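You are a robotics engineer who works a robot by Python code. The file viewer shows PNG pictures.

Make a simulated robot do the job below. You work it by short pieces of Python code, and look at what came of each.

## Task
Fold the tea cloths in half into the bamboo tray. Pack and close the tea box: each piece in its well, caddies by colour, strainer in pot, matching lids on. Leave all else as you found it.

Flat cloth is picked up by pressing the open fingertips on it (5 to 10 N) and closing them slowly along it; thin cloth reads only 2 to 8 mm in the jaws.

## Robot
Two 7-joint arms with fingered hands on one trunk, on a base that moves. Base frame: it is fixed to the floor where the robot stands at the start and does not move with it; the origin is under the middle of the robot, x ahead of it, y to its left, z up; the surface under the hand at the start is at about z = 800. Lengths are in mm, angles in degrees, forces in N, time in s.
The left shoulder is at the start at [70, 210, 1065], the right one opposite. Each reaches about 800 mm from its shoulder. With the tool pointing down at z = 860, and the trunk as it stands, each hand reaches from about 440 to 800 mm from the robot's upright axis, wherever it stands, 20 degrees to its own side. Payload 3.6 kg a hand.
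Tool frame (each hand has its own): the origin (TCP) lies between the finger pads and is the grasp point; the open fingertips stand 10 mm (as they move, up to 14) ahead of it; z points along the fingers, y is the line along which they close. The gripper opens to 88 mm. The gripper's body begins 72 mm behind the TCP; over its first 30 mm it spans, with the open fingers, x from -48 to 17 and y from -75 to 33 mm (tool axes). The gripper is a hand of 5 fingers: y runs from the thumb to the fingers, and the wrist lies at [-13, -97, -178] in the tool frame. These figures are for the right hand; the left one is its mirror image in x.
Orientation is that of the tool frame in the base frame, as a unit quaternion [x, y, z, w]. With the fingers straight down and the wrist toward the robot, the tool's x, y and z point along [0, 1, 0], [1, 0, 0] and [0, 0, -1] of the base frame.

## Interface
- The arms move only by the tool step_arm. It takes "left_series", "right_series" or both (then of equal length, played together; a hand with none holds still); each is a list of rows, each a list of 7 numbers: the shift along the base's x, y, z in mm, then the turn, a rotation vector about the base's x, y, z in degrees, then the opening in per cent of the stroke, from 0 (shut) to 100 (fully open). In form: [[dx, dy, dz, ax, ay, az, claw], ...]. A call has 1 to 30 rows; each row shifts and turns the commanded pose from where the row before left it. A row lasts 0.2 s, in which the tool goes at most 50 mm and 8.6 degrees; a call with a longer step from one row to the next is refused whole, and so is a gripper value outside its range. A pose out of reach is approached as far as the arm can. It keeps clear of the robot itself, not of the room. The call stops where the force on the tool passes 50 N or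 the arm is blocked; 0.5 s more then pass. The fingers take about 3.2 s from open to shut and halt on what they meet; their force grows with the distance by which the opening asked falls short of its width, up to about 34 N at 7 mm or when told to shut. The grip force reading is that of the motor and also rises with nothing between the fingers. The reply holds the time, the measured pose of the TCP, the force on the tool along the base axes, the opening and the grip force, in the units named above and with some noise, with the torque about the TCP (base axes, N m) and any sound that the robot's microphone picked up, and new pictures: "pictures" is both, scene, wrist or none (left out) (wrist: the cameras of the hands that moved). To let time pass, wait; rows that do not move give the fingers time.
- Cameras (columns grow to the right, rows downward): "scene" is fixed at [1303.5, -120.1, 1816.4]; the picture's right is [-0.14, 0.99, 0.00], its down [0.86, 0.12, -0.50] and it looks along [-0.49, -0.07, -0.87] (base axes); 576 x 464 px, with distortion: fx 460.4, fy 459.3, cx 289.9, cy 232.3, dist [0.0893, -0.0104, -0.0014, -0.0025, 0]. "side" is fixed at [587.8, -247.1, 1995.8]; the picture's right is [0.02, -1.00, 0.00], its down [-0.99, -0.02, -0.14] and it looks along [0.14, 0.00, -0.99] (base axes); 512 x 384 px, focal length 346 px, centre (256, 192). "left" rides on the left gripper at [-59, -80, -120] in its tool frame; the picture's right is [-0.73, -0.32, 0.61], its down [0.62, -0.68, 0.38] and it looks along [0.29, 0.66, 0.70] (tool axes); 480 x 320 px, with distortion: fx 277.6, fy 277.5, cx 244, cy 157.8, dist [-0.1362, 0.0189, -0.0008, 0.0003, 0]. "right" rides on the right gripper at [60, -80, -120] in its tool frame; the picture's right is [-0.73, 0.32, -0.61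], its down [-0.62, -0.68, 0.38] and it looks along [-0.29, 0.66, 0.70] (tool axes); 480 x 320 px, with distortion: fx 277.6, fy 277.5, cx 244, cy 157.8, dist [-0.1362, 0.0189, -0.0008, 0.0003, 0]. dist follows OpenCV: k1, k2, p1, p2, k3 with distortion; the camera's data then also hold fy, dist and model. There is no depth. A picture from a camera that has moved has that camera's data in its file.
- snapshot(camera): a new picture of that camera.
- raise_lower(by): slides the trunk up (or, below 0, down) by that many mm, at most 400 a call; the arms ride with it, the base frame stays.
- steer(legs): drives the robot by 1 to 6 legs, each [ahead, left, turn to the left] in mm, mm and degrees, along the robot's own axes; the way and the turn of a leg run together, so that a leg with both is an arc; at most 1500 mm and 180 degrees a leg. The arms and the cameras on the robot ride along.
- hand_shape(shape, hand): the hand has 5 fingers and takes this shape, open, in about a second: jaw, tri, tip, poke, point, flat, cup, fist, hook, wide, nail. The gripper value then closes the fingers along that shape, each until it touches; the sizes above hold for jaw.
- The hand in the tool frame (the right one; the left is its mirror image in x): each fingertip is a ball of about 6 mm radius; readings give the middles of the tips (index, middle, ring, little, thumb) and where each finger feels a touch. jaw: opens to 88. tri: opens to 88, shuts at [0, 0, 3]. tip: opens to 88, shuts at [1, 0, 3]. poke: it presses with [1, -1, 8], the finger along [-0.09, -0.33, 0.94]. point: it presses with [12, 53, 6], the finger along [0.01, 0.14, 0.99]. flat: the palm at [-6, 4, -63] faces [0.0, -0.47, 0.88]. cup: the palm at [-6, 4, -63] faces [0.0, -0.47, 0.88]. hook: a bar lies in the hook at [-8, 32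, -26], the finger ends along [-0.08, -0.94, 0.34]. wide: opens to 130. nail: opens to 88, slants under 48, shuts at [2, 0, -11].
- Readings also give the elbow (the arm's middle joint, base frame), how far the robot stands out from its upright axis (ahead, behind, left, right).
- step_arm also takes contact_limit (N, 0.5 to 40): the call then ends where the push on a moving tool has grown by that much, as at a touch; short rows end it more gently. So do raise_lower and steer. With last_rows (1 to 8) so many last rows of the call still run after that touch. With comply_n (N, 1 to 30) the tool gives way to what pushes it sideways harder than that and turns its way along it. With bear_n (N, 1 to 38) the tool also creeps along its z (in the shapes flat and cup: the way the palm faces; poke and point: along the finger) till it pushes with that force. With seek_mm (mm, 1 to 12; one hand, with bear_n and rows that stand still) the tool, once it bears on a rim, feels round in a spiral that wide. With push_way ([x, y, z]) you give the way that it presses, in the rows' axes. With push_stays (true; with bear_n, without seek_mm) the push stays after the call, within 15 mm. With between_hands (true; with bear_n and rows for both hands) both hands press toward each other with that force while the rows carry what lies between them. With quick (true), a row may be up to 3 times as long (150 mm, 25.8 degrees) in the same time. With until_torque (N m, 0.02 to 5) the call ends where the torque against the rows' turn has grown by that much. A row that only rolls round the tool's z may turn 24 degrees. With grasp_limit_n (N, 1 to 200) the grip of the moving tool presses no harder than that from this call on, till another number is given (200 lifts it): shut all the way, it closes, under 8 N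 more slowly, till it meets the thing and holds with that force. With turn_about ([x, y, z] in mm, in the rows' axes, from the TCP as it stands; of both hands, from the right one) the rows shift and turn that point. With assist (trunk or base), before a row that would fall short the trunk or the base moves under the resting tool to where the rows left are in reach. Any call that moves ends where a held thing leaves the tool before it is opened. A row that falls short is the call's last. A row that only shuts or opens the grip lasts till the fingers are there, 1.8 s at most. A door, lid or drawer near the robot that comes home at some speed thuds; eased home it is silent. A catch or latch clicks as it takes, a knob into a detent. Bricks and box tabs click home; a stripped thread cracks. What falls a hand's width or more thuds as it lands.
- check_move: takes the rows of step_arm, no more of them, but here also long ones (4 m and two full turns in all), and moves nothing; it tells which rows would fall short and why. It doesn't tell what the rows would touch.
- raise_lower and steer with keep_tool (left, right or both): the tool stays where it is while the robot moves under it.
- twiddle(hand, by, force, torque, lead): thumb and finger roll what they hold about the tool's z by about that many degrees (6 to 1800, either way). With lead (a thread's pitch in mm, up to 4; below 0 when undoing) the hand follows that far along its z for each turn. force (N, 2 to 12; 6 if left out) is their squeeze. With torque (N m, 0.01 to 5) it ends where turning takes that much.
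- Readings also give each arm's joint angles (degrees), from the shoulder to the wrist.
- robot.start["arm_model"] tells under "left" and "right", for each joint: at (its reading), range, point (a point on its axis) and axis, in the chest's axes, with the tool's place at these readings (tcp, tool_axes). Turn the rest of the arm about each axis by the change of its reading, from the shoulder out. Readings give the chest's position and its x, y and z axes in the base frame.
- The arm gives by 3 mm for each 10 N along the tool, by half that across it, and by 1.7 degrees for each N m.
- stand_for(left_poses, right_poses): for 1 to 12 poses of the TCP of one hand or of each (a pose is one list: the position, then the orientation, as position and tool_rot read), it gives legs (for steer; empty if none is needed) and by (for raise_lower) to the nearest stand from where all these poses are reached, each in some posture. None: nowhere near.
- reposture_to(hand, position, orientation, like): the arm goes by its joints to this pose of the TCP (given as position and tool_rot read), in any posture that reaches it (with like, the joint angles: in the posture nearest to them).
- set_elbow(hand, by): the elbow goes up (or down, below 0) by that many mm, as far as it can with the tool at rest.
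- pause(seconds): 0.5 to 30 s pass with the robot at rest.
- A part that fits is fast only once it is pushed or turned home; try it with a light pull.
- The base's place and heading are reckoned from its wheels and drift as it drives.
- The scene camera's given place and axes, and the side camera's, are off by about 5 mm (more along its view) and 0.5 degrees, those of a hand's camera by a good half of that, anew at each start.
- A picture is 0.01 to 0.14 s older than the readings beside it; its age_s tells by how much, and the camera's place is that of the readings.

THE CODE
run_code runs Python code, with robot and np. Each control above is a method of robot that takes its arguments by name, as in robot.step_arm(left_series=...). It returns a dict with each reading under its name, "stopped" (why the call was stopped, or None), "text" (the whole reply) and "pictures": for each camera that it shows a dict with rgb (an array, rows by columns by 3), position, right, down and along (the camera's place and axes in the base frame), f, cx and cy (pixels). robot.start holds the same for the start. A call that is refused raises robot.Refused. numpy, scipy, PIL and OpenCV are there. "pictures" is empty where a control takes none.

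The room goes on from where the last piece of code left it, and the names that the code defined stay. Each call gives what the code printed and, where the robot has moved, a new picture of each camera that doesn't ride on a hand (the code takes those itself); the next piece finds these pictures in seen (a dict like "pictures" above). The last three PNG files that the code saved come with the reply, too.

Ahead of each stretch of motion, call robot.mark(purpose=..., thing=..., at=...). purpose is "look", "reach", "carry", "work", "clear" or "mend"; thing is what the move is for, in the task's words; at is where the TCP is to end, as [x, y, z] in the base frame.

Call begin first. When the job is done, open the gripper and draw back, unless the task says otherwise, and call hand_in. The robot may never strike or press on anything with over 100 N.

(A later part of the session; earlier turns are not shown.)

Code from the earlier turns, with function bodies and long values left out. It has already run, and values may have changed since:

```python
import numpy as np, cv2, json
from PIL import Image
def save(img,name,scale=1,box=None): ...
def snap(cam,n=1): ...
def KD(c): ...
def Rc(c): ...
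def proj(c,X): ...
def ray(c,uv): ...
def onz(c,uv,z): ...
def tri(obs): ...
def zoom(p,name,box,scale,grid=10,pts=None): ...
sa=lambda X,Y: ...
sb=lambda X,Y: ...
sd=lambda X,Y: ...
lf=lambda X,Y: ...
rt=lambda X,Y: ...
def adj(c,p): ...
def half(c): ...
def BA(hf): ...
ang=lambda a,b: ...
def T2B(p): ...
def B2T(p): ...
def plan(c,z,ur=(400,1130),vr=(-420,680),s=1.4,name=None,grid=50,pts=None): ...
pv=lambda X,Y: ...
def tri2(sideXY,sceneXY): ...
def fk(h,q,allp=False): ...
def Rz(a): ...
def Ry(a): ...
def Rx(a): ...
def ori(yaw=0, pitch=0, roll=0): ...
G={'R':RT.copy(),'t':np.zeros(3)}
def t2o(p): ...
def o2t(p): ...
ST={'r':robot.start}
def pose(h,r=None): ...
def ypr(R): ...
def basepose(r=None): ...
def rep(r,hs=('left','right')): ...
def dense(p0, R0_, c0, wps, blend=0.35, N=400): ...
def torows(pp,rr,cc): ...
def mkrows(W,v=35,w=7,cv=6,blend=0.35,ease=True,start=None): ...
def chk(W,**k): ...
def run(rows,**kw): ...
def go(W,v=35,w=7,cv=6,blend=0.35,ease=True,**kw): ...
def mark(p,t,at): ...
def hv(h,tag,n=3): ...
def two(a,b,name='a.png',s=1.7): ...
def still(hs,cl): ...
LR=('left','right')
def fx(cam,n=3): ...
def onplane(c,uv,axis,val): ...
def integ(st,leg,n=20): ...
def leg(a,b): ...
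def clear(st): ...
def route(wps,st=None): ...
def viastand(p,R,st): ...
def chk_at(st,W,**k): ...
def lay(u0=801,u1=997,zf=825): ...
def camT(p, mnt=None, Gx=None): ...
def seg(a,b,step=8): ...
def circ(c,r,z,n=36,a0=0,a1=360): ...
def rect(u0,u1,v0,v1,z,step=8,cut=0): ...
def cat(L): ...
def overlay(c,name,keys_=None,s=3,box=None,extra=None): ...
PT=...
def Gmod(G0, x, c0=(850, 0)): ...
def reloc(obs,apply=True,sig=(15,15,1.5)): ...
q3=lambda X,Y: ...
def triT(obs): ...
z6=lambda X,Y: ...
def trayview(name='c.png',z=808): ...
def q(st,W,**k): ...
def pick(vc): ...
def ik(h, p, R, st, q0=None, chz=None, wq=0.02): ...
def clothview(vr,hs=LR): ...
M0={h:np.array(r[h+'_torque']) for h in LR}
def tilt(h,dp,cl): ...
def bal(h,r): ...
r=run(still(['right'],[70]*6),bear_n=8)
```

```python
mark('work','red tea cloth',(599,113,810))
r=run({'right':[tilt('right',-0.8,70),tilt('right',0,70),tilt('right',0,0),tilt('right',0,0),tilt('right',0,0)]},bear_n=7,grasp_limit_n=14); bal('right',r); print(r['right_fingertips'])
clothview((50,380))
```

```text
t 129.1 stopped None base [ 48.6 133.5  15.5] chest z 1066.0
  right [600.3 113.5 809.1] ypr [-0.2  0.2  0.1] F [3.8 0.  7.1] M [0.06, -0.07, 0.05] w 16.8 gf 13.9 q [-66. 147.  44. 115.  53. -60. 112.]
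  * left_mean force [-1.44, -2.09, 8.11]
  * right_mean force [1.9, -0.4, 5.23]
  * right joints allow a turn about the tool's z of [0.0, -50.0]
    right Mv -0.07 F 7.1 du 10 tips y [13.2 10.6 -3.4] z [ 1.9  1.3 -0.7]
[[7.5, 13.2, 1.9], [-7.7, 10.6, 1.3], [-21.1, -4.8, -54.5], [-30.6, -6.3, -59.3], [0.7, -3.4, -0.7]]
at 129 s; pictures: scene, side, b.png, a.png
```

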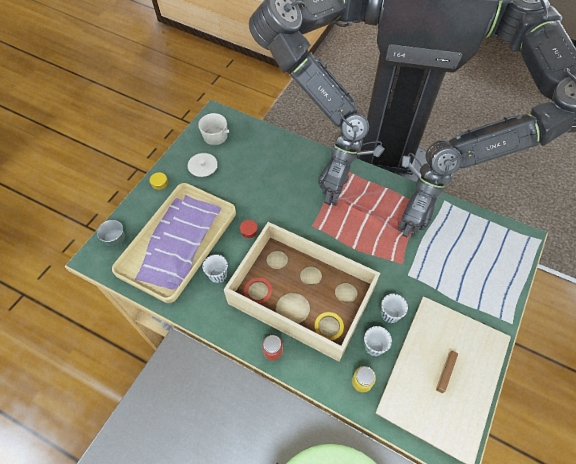

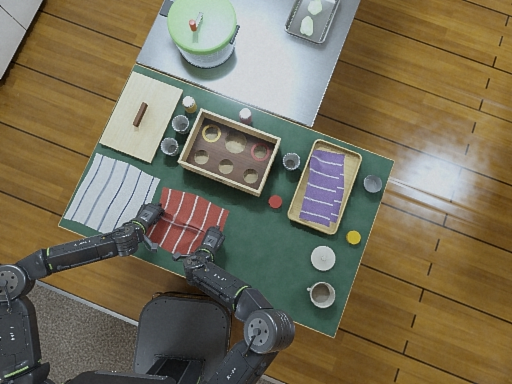

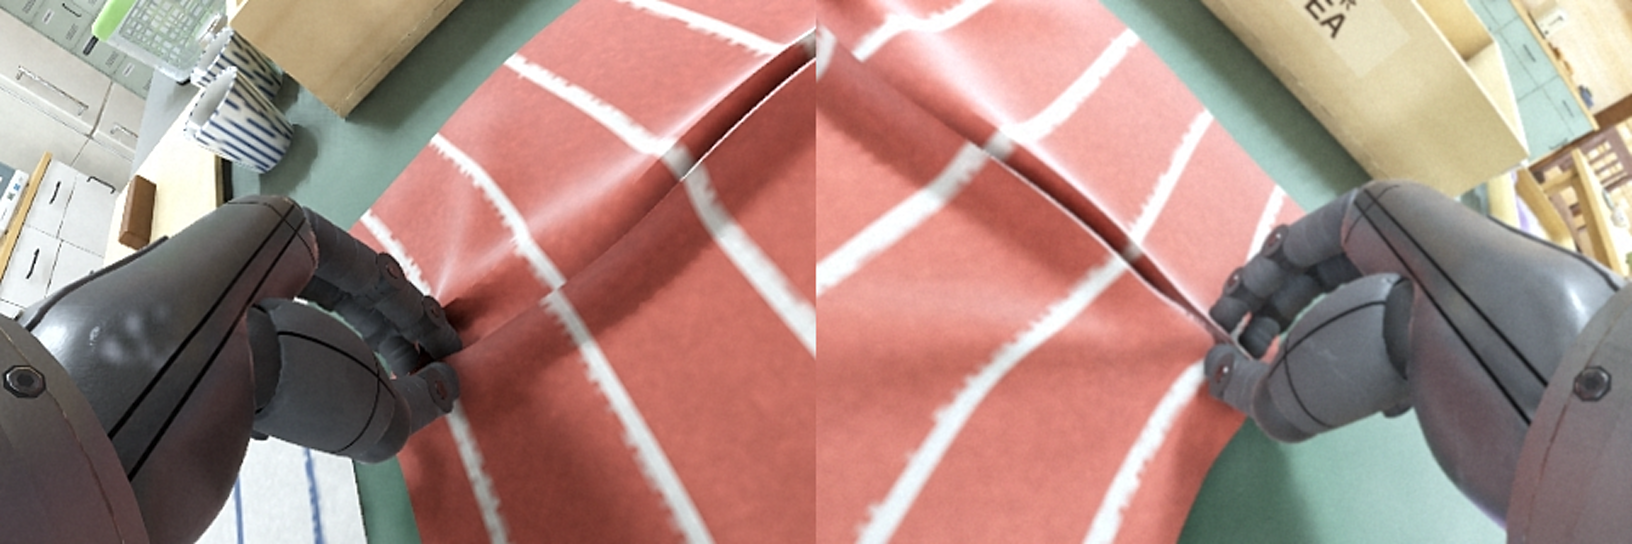

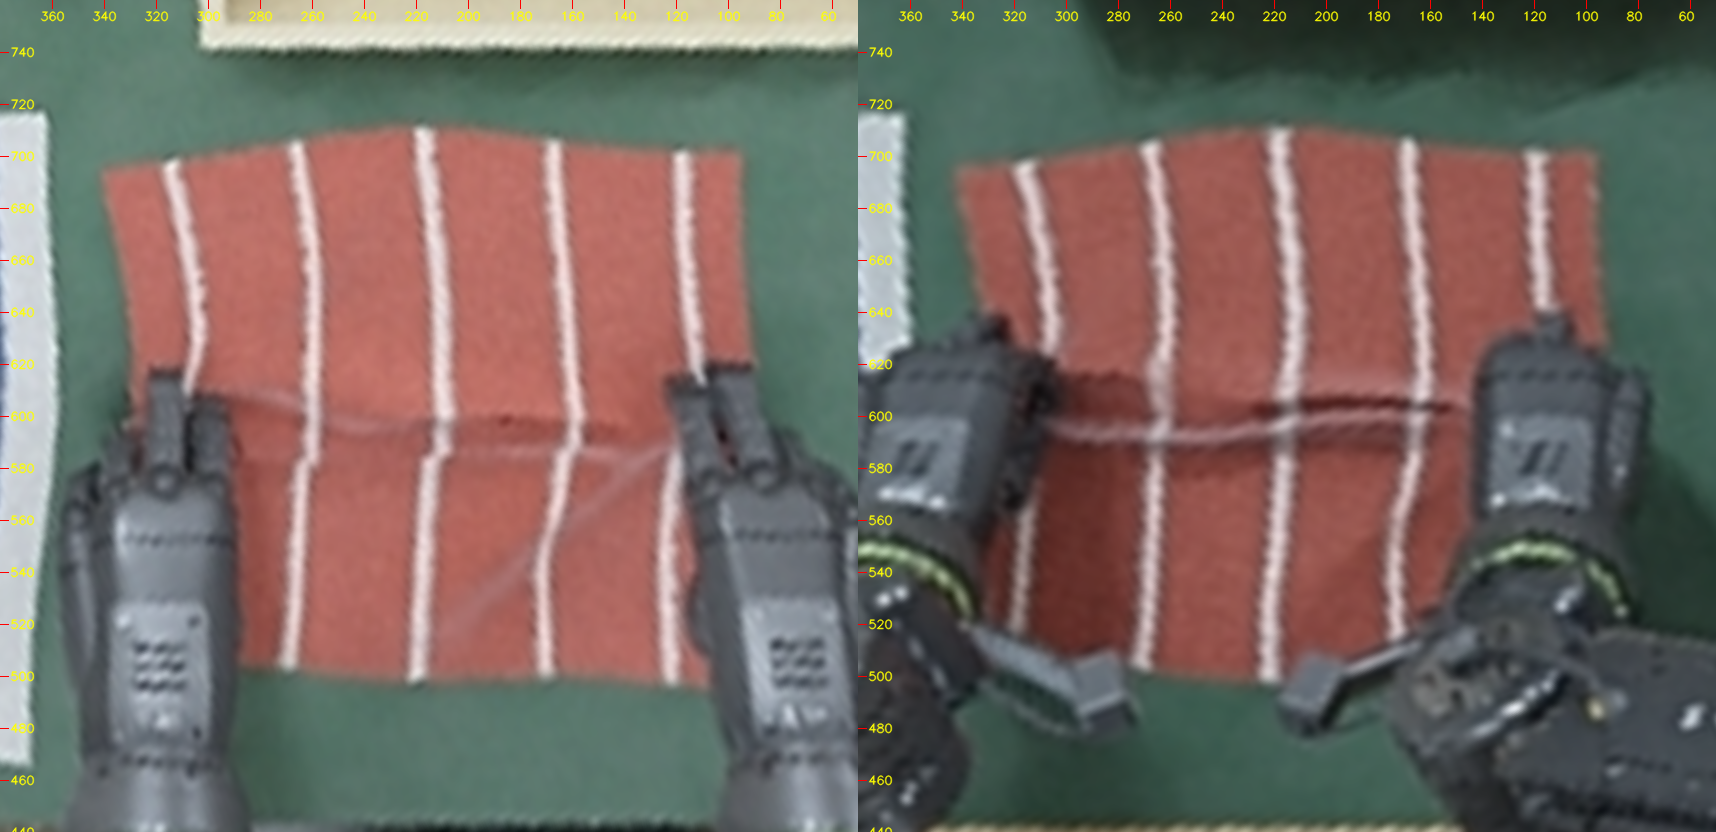

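```python
mark('carry','red tea cloth',(900,-235,1000))
r=go({'left':[((601.5,311.2,870),ori(0,0),0)],'right':[((600.5,113.2,870),ori(0,0),0)]},v=12)
print(r['left_fingertips'],r['right_fingertips'])
two(hv('left','lift',1),hv('right','lift',1),'b.png')
```

```text
t 131.9 stopped None base [ 48.6 133.5  15.5] chest z 1065.9
  left [601.5 311.8 865.8] ypr [ 0.2 -0.2 -0. ] F [ 0.1 -1.2 -0.2] M [0.04, -0.01, 0.01] w 4.9 gf 13.8 q [  98.   26. -104.   96.   62.  -59.   65.]
  right [599.8 112.9 866.6] ypr [ 0.4 -0.2  0.1] F [ 0.5  0.8 -0.6] M [0.05, 0.03, 0.01] w 7.5 gf 13.7 q [-57. 145.  46. 117.  63. -61. 105.]
  * left joints allow a turn about the tool's z of [100.0, -90.0]
  * right joints allow a turn about the tool's z of [20.0, -50.0]
[[-8.9, 6.5, 3.7], [8.6, 9.6, 2.0], [21.0, -4.1, -55.2], [31.1, -4.9, -59.3], [-1.4, -3.8, 0.7]] [[7.1, 9.1, 3.5], [-8.0, 7.1, 2.3], [-21.3, -4.5, -55.4], [-31.4, -4.6, -59.7], [1.8, -2.8, -0.4]]
at 132 s; pictures: scene, side, b.png
```

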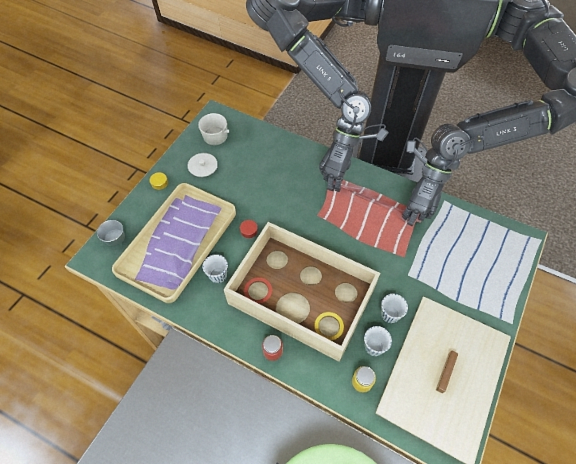

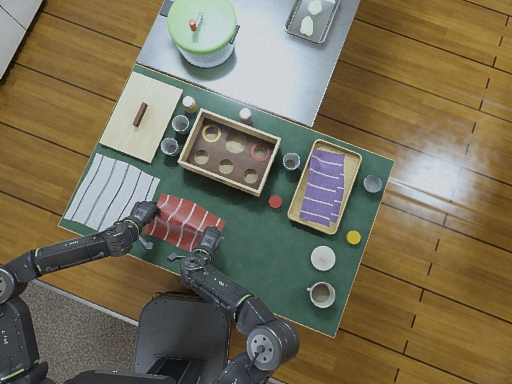

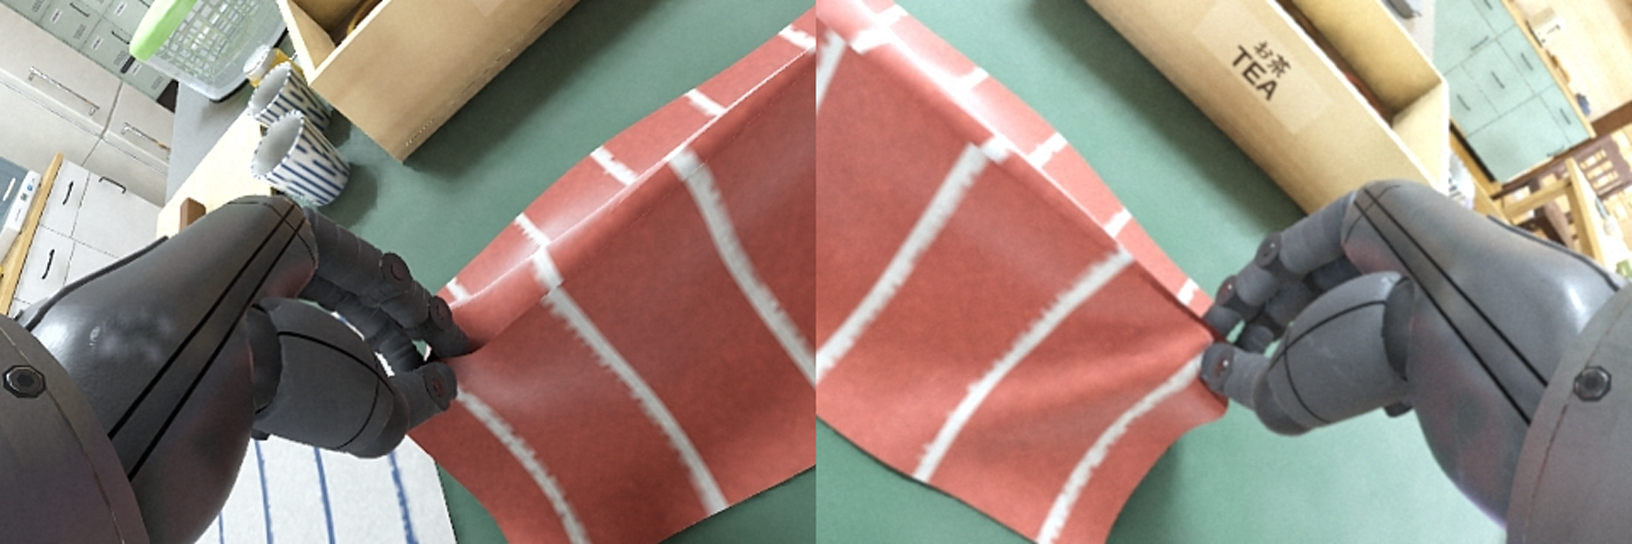

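```python
B=(655,-765,88)
W={'left':[((601.5,311,950),ori(0,2),0),(*viastand((801.5,-190,1015),ori(90,4),B),0)],'right':[((600.5,113.5,950),ori(0,2),0),(*viastand((998.5,-190,1015),ori(90,4),B),0)]}
rr=chk(W)
if 'every row is in reach' in rr['text']:
    r=go(W,v=18,w=4)
    legs=route([(5,-470,28),(360,-815,72),B])
    r=rep(robot.steer(legs=legs))
    pl=hv('left','B2');pr=hv('right','B2')
    overlay(camT(pl),'a.png');overlay(camT(pr),'b.png');
```

```text
10 rows: every row is in reach
left fingertips at the last pose, as now bent (base frame): [[662.0, -72.0, 1011.0], [667.0, -54.0, 1013.0], [650.0, -40.0, 1069.0], [649.0, -30.0, 1073.0], [654.0, -62.0, 1013.0]]
right fingertips at the last pose, as now bent (base frame): [[657.0, -251.0, 1013.0], [654.0, -266.0, 1014.0], [639.0, -279.0, 1070.0], [637.0, -289.0, 1075.0], [645.0, -256.0, 1015.0]]
t 135.8 stopped None base [ 48.6 133.5  15.5] chest z 1065.4
  left [ 641.7  166.7 1015.6] ypr [17.5  4.1  0.1] F [-0.1 -1.3 -0.2] M [-0.06, -0.1, -0.02] w 4.4 gf 14.1 q [ 114.   -5. -100.   69.   76.  -78.   78.]
  right [ 700.3  -21.6 1014.4] ypr [17.3  3.9 -0.2] F [ 0.   2.2 -0.2] M [-0.06, 0.11, -0.03] w 7.5 gf 13.8 q [-42. 123.  48.  97.  90. -53.  37.]
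  * left joints allow a turn about the tool's z of [100.0, -20.0]
  * right joints allow a turn about the tool's z of [60.0, -80.0]
[-265. -545.   12.] clear [106. 345.]
[ -37. -506.   44.] clear [154. 340.]
[ 101. -283.   16.] clear [118. 692.]
t 144.2 stopped None base [ 670.2 -787.1   87.9] chest z 1065.4
  left [ 817.9 -212.1 1014.6] ypr [89.5  4.1  0. ] F [ 1.7  0.1 -0.3] M [0.0, -0.02, -0.01] w 4.4 gf 14.4 q [ 114.   -5. -100.   69.   76.  -78.   78.]
  right [1015.  -213.8 1013.9] ypr [89.3  3.9 -0.1] F [-1.  -0.7 -0.3] M [0.09, 0.06, 0.04] w 6.3 gf 13.9 q [-42. 123.  48.  97.  90. -53.  37.]
at 145 s; pictures: scene, side, a.png, b.png
```

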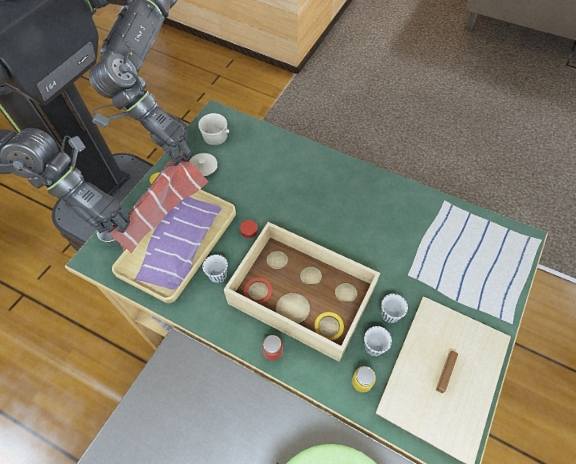

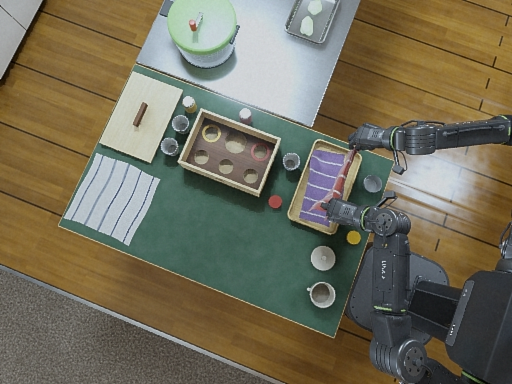

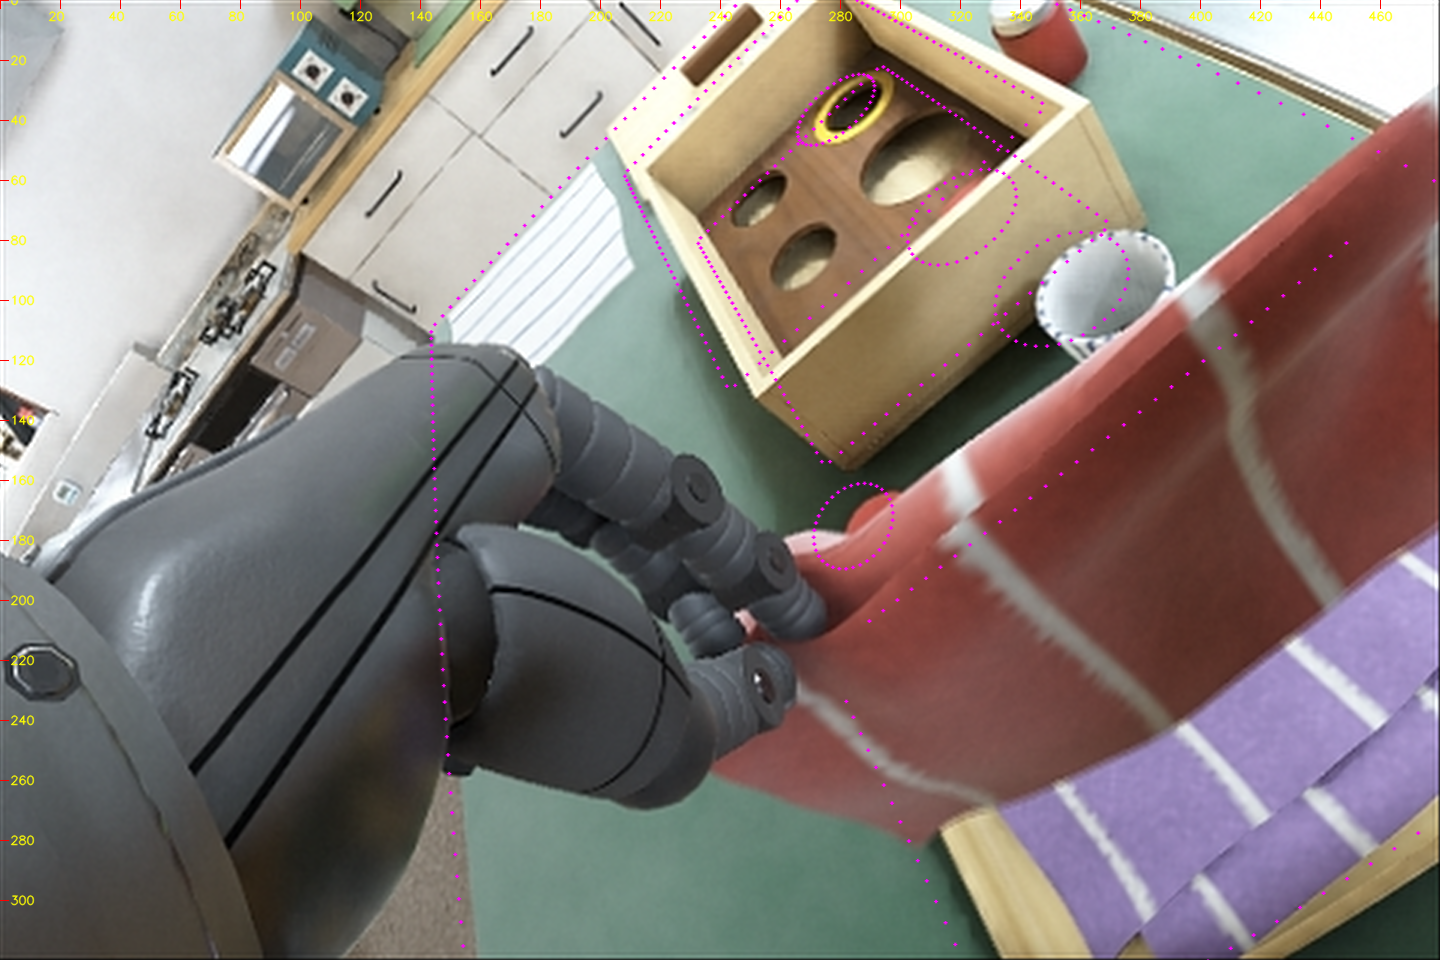

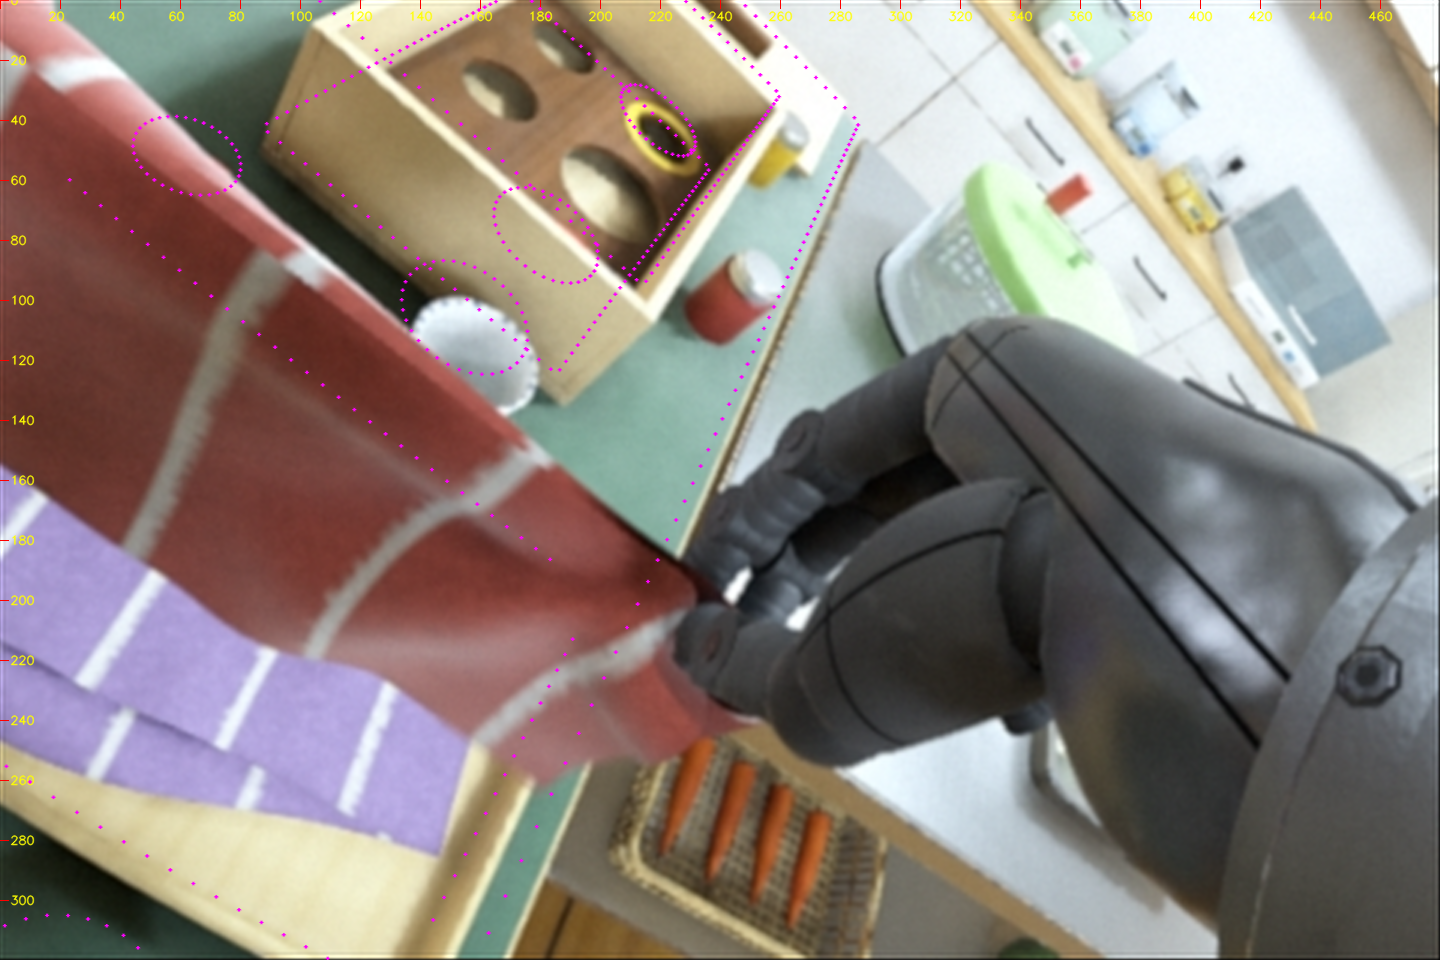

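```python
PT['bFR']=(981.5,19.2,800.3)
reloc([(pl,'BNR',q3(755,398)),(pl,'BFR',q3(1090,101)),(pl,'BNL',q3(641,167)),(pl,'bNR',q3(849,472)),(pl,'bFR',q3(1147,221)),(pl,'WFR',q3(634,267)),(pl,'WFL',q3(593,161)),
 (pr,'BNR',q3(315,26)),(pr,'BFR',q3(655,320)),(pr,'BFL',q3(783,107)),(pr,'bNR',q3(262,146)),(pr,'bFR',q3(562,406))])
rep(ST['r'])
zoom(fx('scene'),'a.png',(80,130,260,310),6,20);zoom(fx('side'),'b.png',(280,110,400,250),8,20);
cl,cr=camT(pl),camT(pr)
print(triT([(cl,q3(1340,600)),(cr,q3(135,552))]))
```

```text
drift [-12.25  15.43  -0.19] res [ 0.5 -1.9 -0.8 -1.1 -1.   1.2  0.8 -0.6  0.2 -0.   0.3 -0.5  0.1 -0.
 -1.1 -1.1 -1.3 -0.6  1.1  1.7 -0.9  2.9  0.  -0.5]
t 144.2 stopped None base [ 655.3 -771.1   87.7] chest z 1065.4
  left [ 804.9 -196.5 1014.6] ypr [89.3  4.1  0. ] F [ 1.7  0.1 -0.3] M [0.0, -0.02, -0.01] w 4.4 gf 14.4 q [ 114.   -5. -100.   69.   76.  -78.   78.]
  right [1002.  -198.9 1013.9] ypr [89.1  3.9 -0.1] F [-1.  -0.7 -0.3] M [0.09, 0.06, 0.04] w 6.3 gf 13.9 q [-42. 123.  48.  97.  90. -53.  37.]
(array([ 898.8, -212.4,  906.5]), [array([-1.2, -1.8]), array([-1.6,  1.4])])
at 145 s; pictures: a.png, b.png
```

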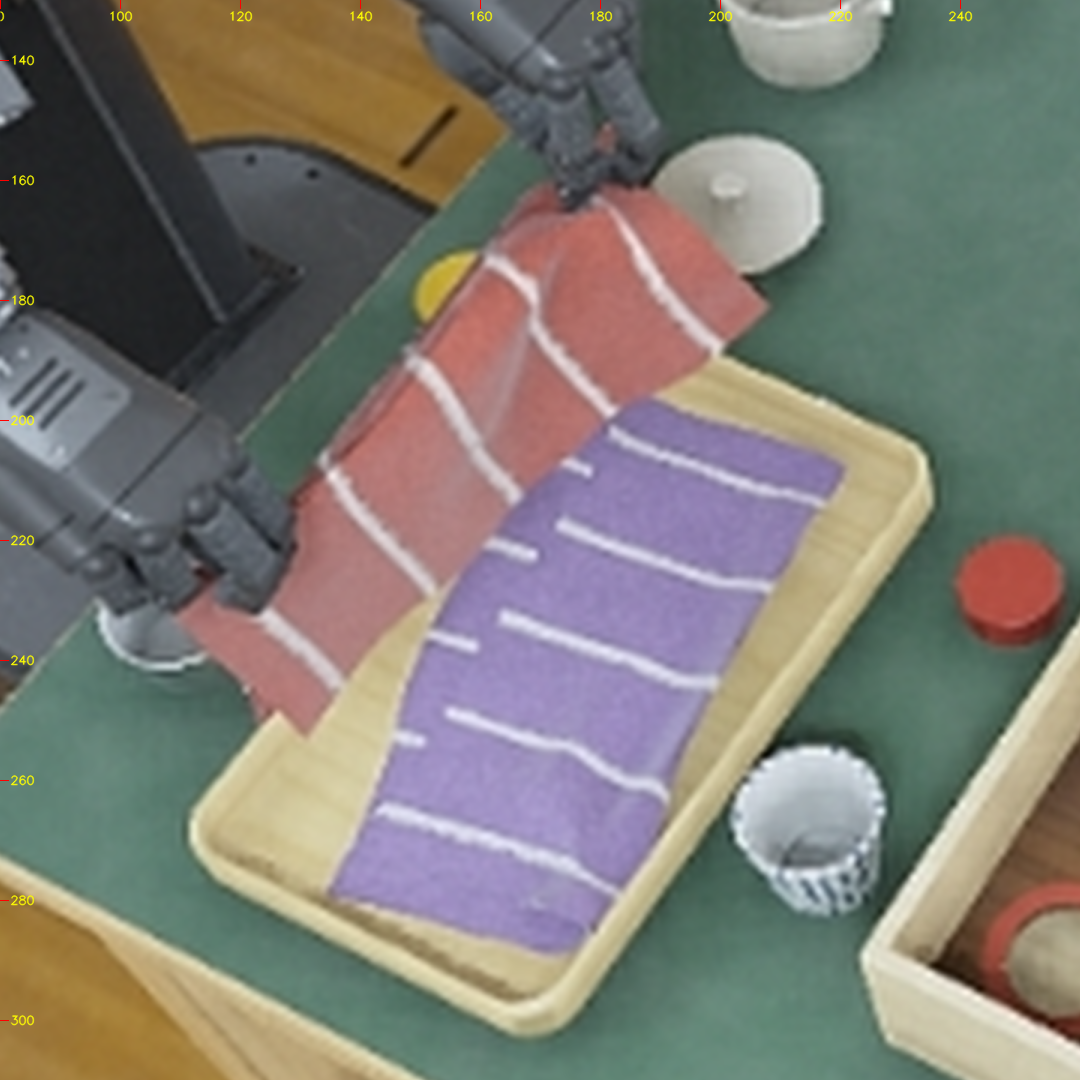

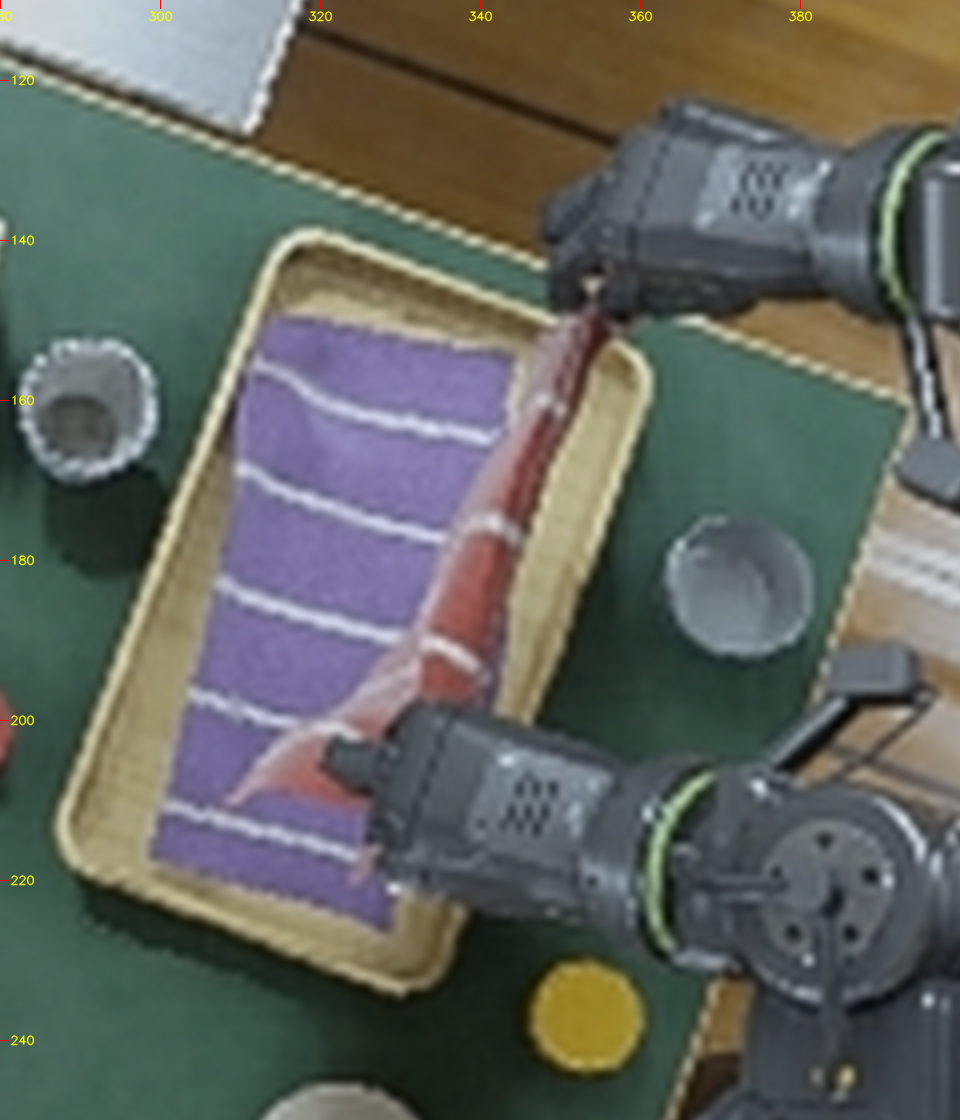

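```python
mark('carry','red tea cloth',(898,-233,828))
W={h:[((u,-125,985),ori(90,2),0),((u,-103,945),ori(90,0),0),((u,-120,915),None,0),((u,-233,829),ori(90,10),0)] for h,u in(('left',800),('right',997))}
rr=chk(W,v=14,blend=0.45)
if 'every row is in reach' in rr['text']:
    r=go(W,v=14,blend=0.45)
    two(hv('left','lay',1),hv('right','lay',1),'b.png')
    zoom(fx('scene'),'c.png',(80,130,260,310),6,20);
```

```text
24 rows: every row is in reach
left fingertips at the last pose, as now bent (base frame): [[684.0, -509.0, 826.0], [670.0, -499.0, 829.0], [649.0, -516.0, 883.0], [639.0, -515.0, 886.0], [672.0, -513.0, 829.0]]
right fingertips at the last pose, as now bent (base frame): [[854.0, -566.0, 828.0], [867.0, -574.0, 828.0], [873.0, -597.0, 883.0], [882.0, -603.0, 888.0], [855.0, -581.0, 829.0]]
t 150.4 stopped None base [ 655.4 -771.1   87.7] chest z 1065.2
  left [ 798.9 -233.   829.3] ypr [90.2 10.1 -0.2] F [ 1.   0.1 -0.3] M [0.03, -0.06, -0.06] w 4.2 gf 14.3 q [  89.   -2. -103.   86.   42.  -82.  100.]
  right [ 995.4 -233.3  829.3] ypr [89.9 10.1 -0.2] F [-0.7  1.9 -0.1] M [-0.15, 0.19, 0.1] w 6.3 gf 14.3 q [-55. 118.  31. 112.  38. -33.  81.]
  * left joints allow a turn about the tool's z of [70.0, -30.0]
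  * right joints allow a turn about the tool's z of [100.0, -120.0]
at 150 s; pictures: scene, side, b.png, c.png
```

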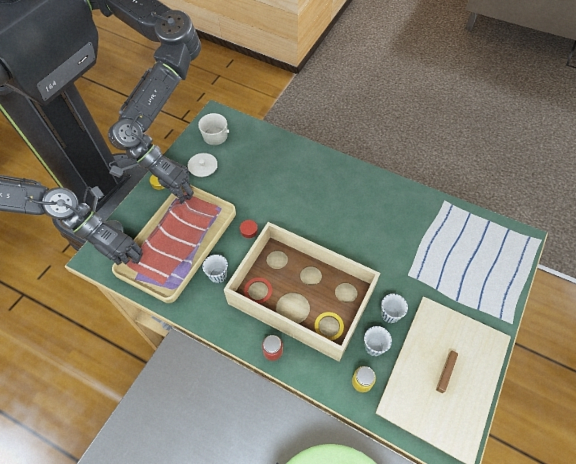

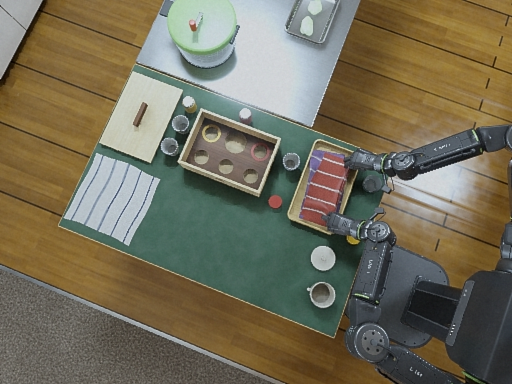

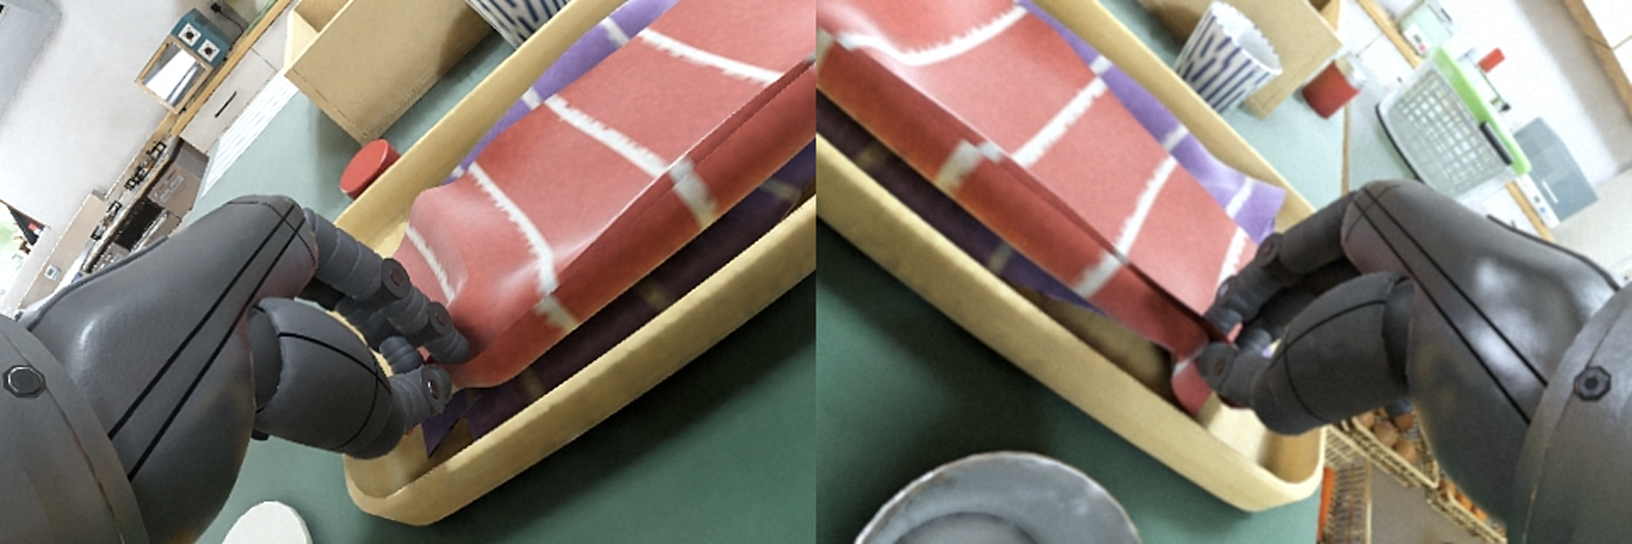

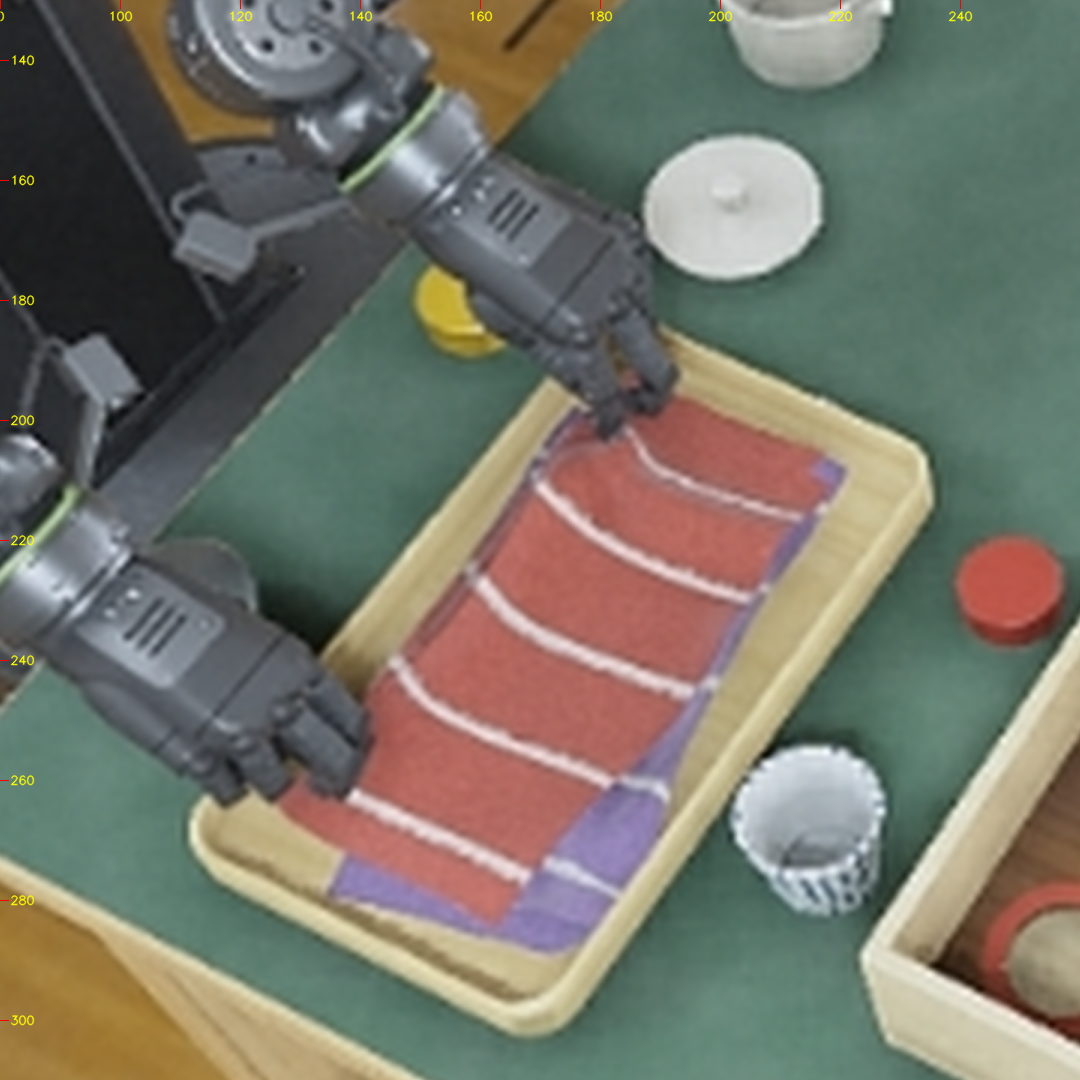

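```python
mark('clear','red tea cloth',(898,-225,945))
dv=G['R']@np.array([0,-1.0,1.0])
r=run({h:[[*map(float,dv),0,0,0,22]]*5 for h in LR})
r=go({h:[((u,-236,858),ori(90,6),25)] for h,u in(('left',799),('right',996))},v=8)
two(hv('left','lay',1),hv('right','lay',1),'b.png')
zoom(fx('scene'),'c.png',(80,130,260,310),6,20);
```

```text
t 152.9 stopped None base [ 655.4 -771.1   87.7] chest z 1064.9
  left [ 799.1 -238.4  834.6] ypr [90.1 10.  -0.1] F [-0.9  0.5  0.6] M [-0.02, -0.07, -0.11] w 18.4 gf 0.1 q [  92.   -2. -105.   88.   44.  -81.  102.]
  right [ 995.4 -237.8  834.5] ypr [89.9 10.1 -0.2] F [1.1 1.6 0.7] M [-0.06, 0.1, 0.06] w 20.7 gf 0.0 q [-53. 118.  30. 114.  39. -34.  80.]
  * left_touch [None, None, None, None, [-0.1, -23.2, 3.1]]
  * right_touch [None, None, None, None, [0.0, -22.5, 3.0]]
  * left joints allow a turn about the tool's z of [70.0, -30.0]
  * right joints allow a turn about the tool's z of [100.0, -130.0]
t 154.5 stopped None base [ 655.4 -771.1   87.7] chest z 1064.9
  left [ 798.9 -235.6  857.5] ypr [90.1  5.9  0.3] F [ 0.1 -0.1 -0.1] M [0.04, 0.02, 0.0] w 19.7 gf 0.1 q [  93.   -2. -101.   85.   50.  -82.   96.]
  right [ 996.  -236.1  858.7] ypr [90.1  6.   0.1] F [ 1.1  0.2 -0.6] M [0.06, 0.12, 0.06] w 23.0 gf 0.0 q [-45. 122.  25. 112.  55. -31.  70.]
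  * left joints allow a turn about the tool's z of [130.0, -30.0]
  * right joints allow a turn about the tool's z of [90.0, -10.0]
at 154 s; pictures: scene, side, b.png, c.png
```

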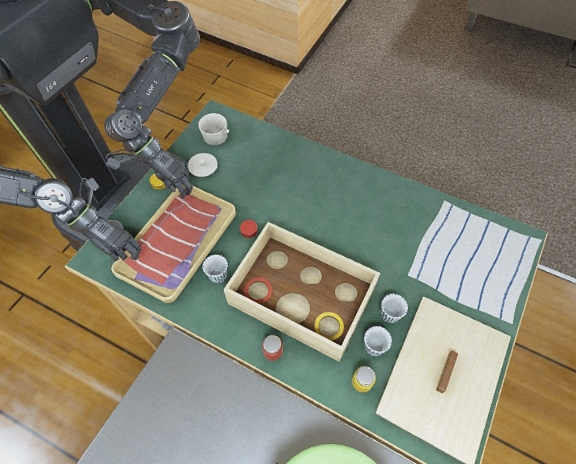

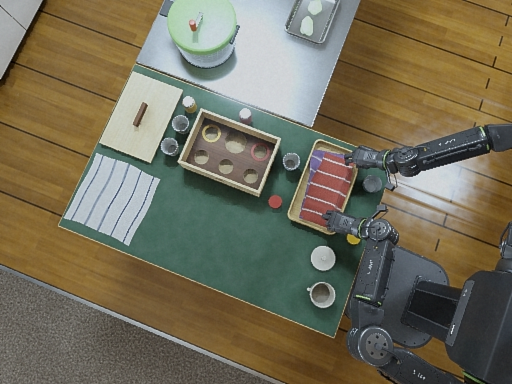

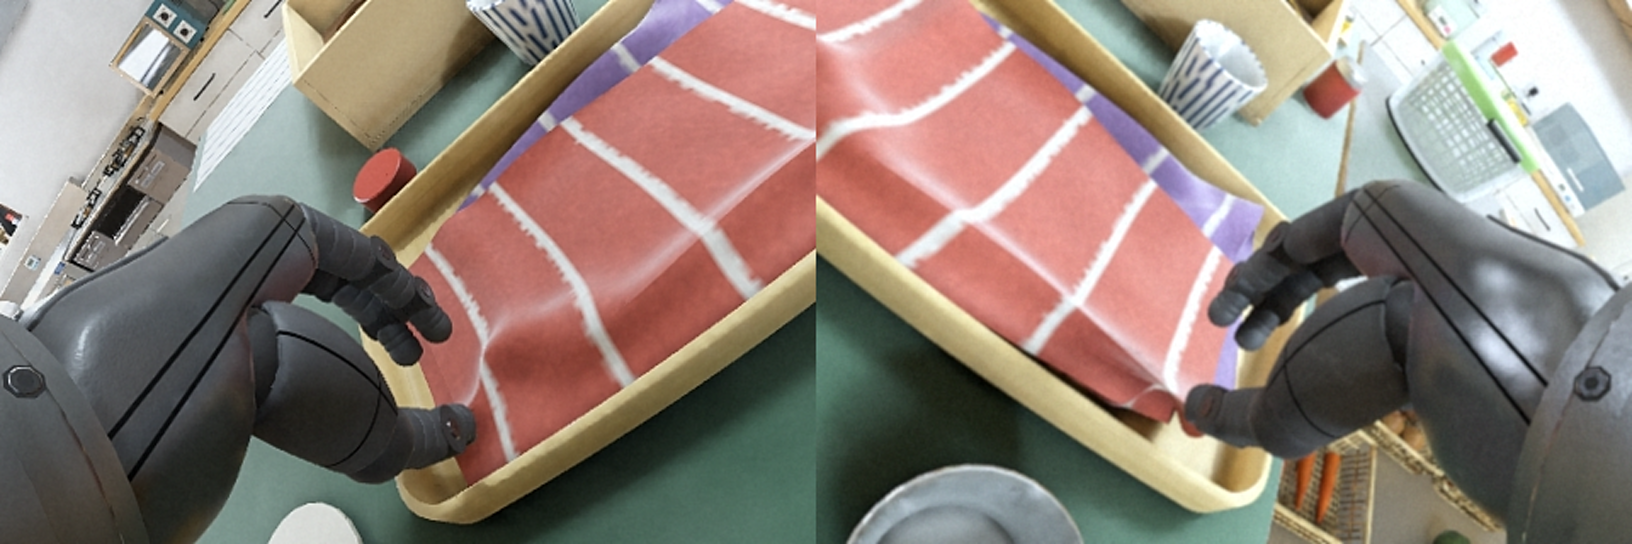

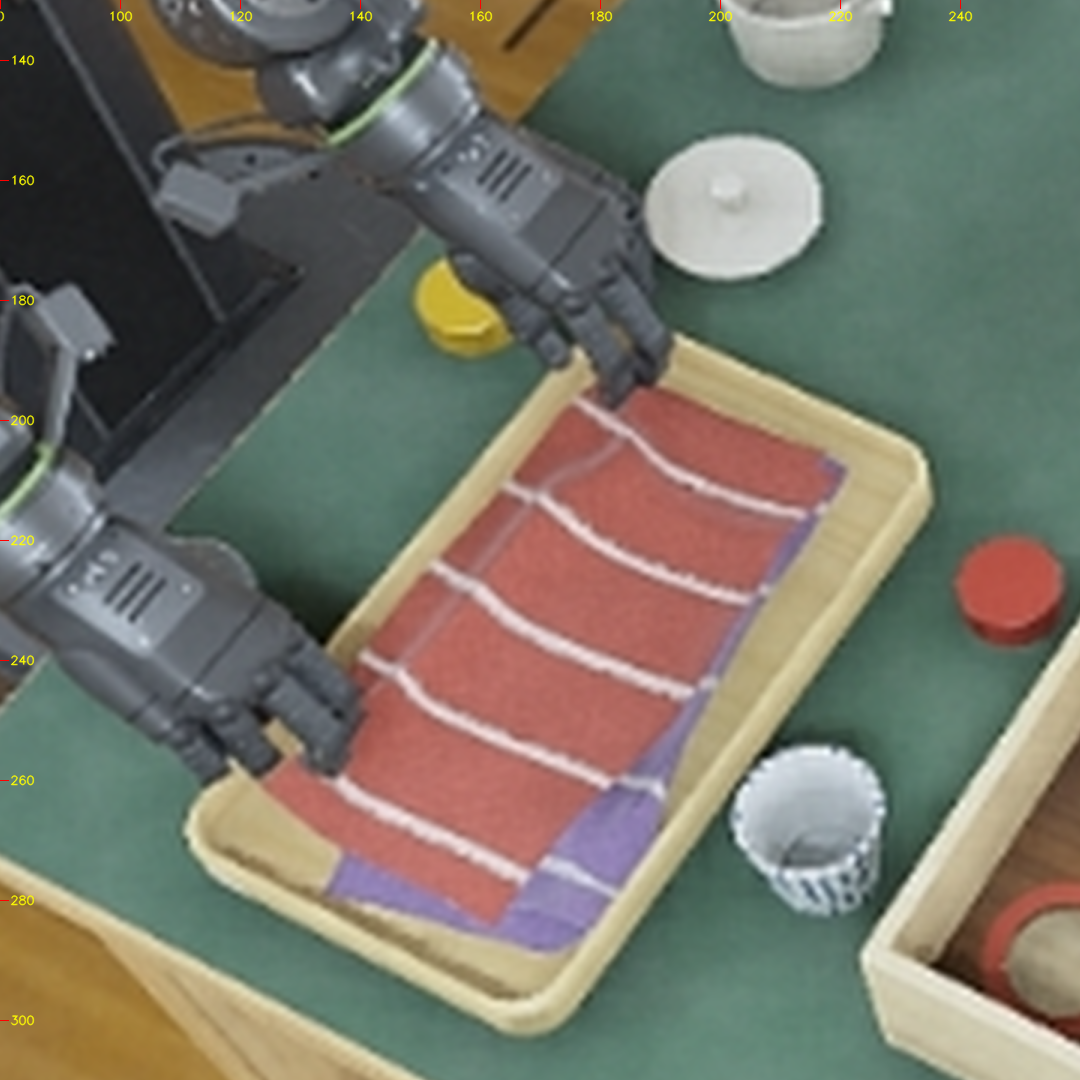

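```python
A=(35,480,15)
q(A,pick(487))
mark('reach','white tea cloth',(596,487,812))
W={'left':[((795,-232,900),None,40),(*viastand((598,585,945),ori(0,1),A),85)],'right':[((994,-236,900),None,40),(*viastand((593,388,945),ori(0,0.3),A),85)]}
r=go(W,v=25,cv=8)
L=[plan(c,812,ur=(730,1070),vr=(-290,-80),s=2.6,grid=20) for c in(fx('scene',5),fx('side',5))]
Image.fromarray(np.hstack(L)).save('c.png')
two(hv('left','lay',1),hv('right','lay',1),'b.png')
```

```text
(35, 480, 15) [116. 959.] 15 rows: every row is in reach
t 156.9 stopped None base [ 655.4 -771.1   87.7] chest z 1065.3
  left [ 722.1 -202.9  945.4] ypr [72.5  0.9 -0.1] F [ 0.2 -0.3  0.4] M [0.07, 0.05, 0.01] w 72.8 gf 0.1 q [ 109.   15. -104.   91.   73.  -63.   68.]
  right [ 908.  -266.3  944.3] ypr [72.8  0.  -0.1] F [ 0.4 -0.3 -0.5] M [0.08, 0.02, 0.03] w 73.3 gf 0.1 q [-38. 135.  37. 120.  75. -57.  88.]
  * left joints allow a turn about the tool's z of [90.0, -70.0]
  * right joints allow a turn about the tool's z of [40.0, -130.0]
at 157 s; pictures: scene, side, c.png, b.png
```

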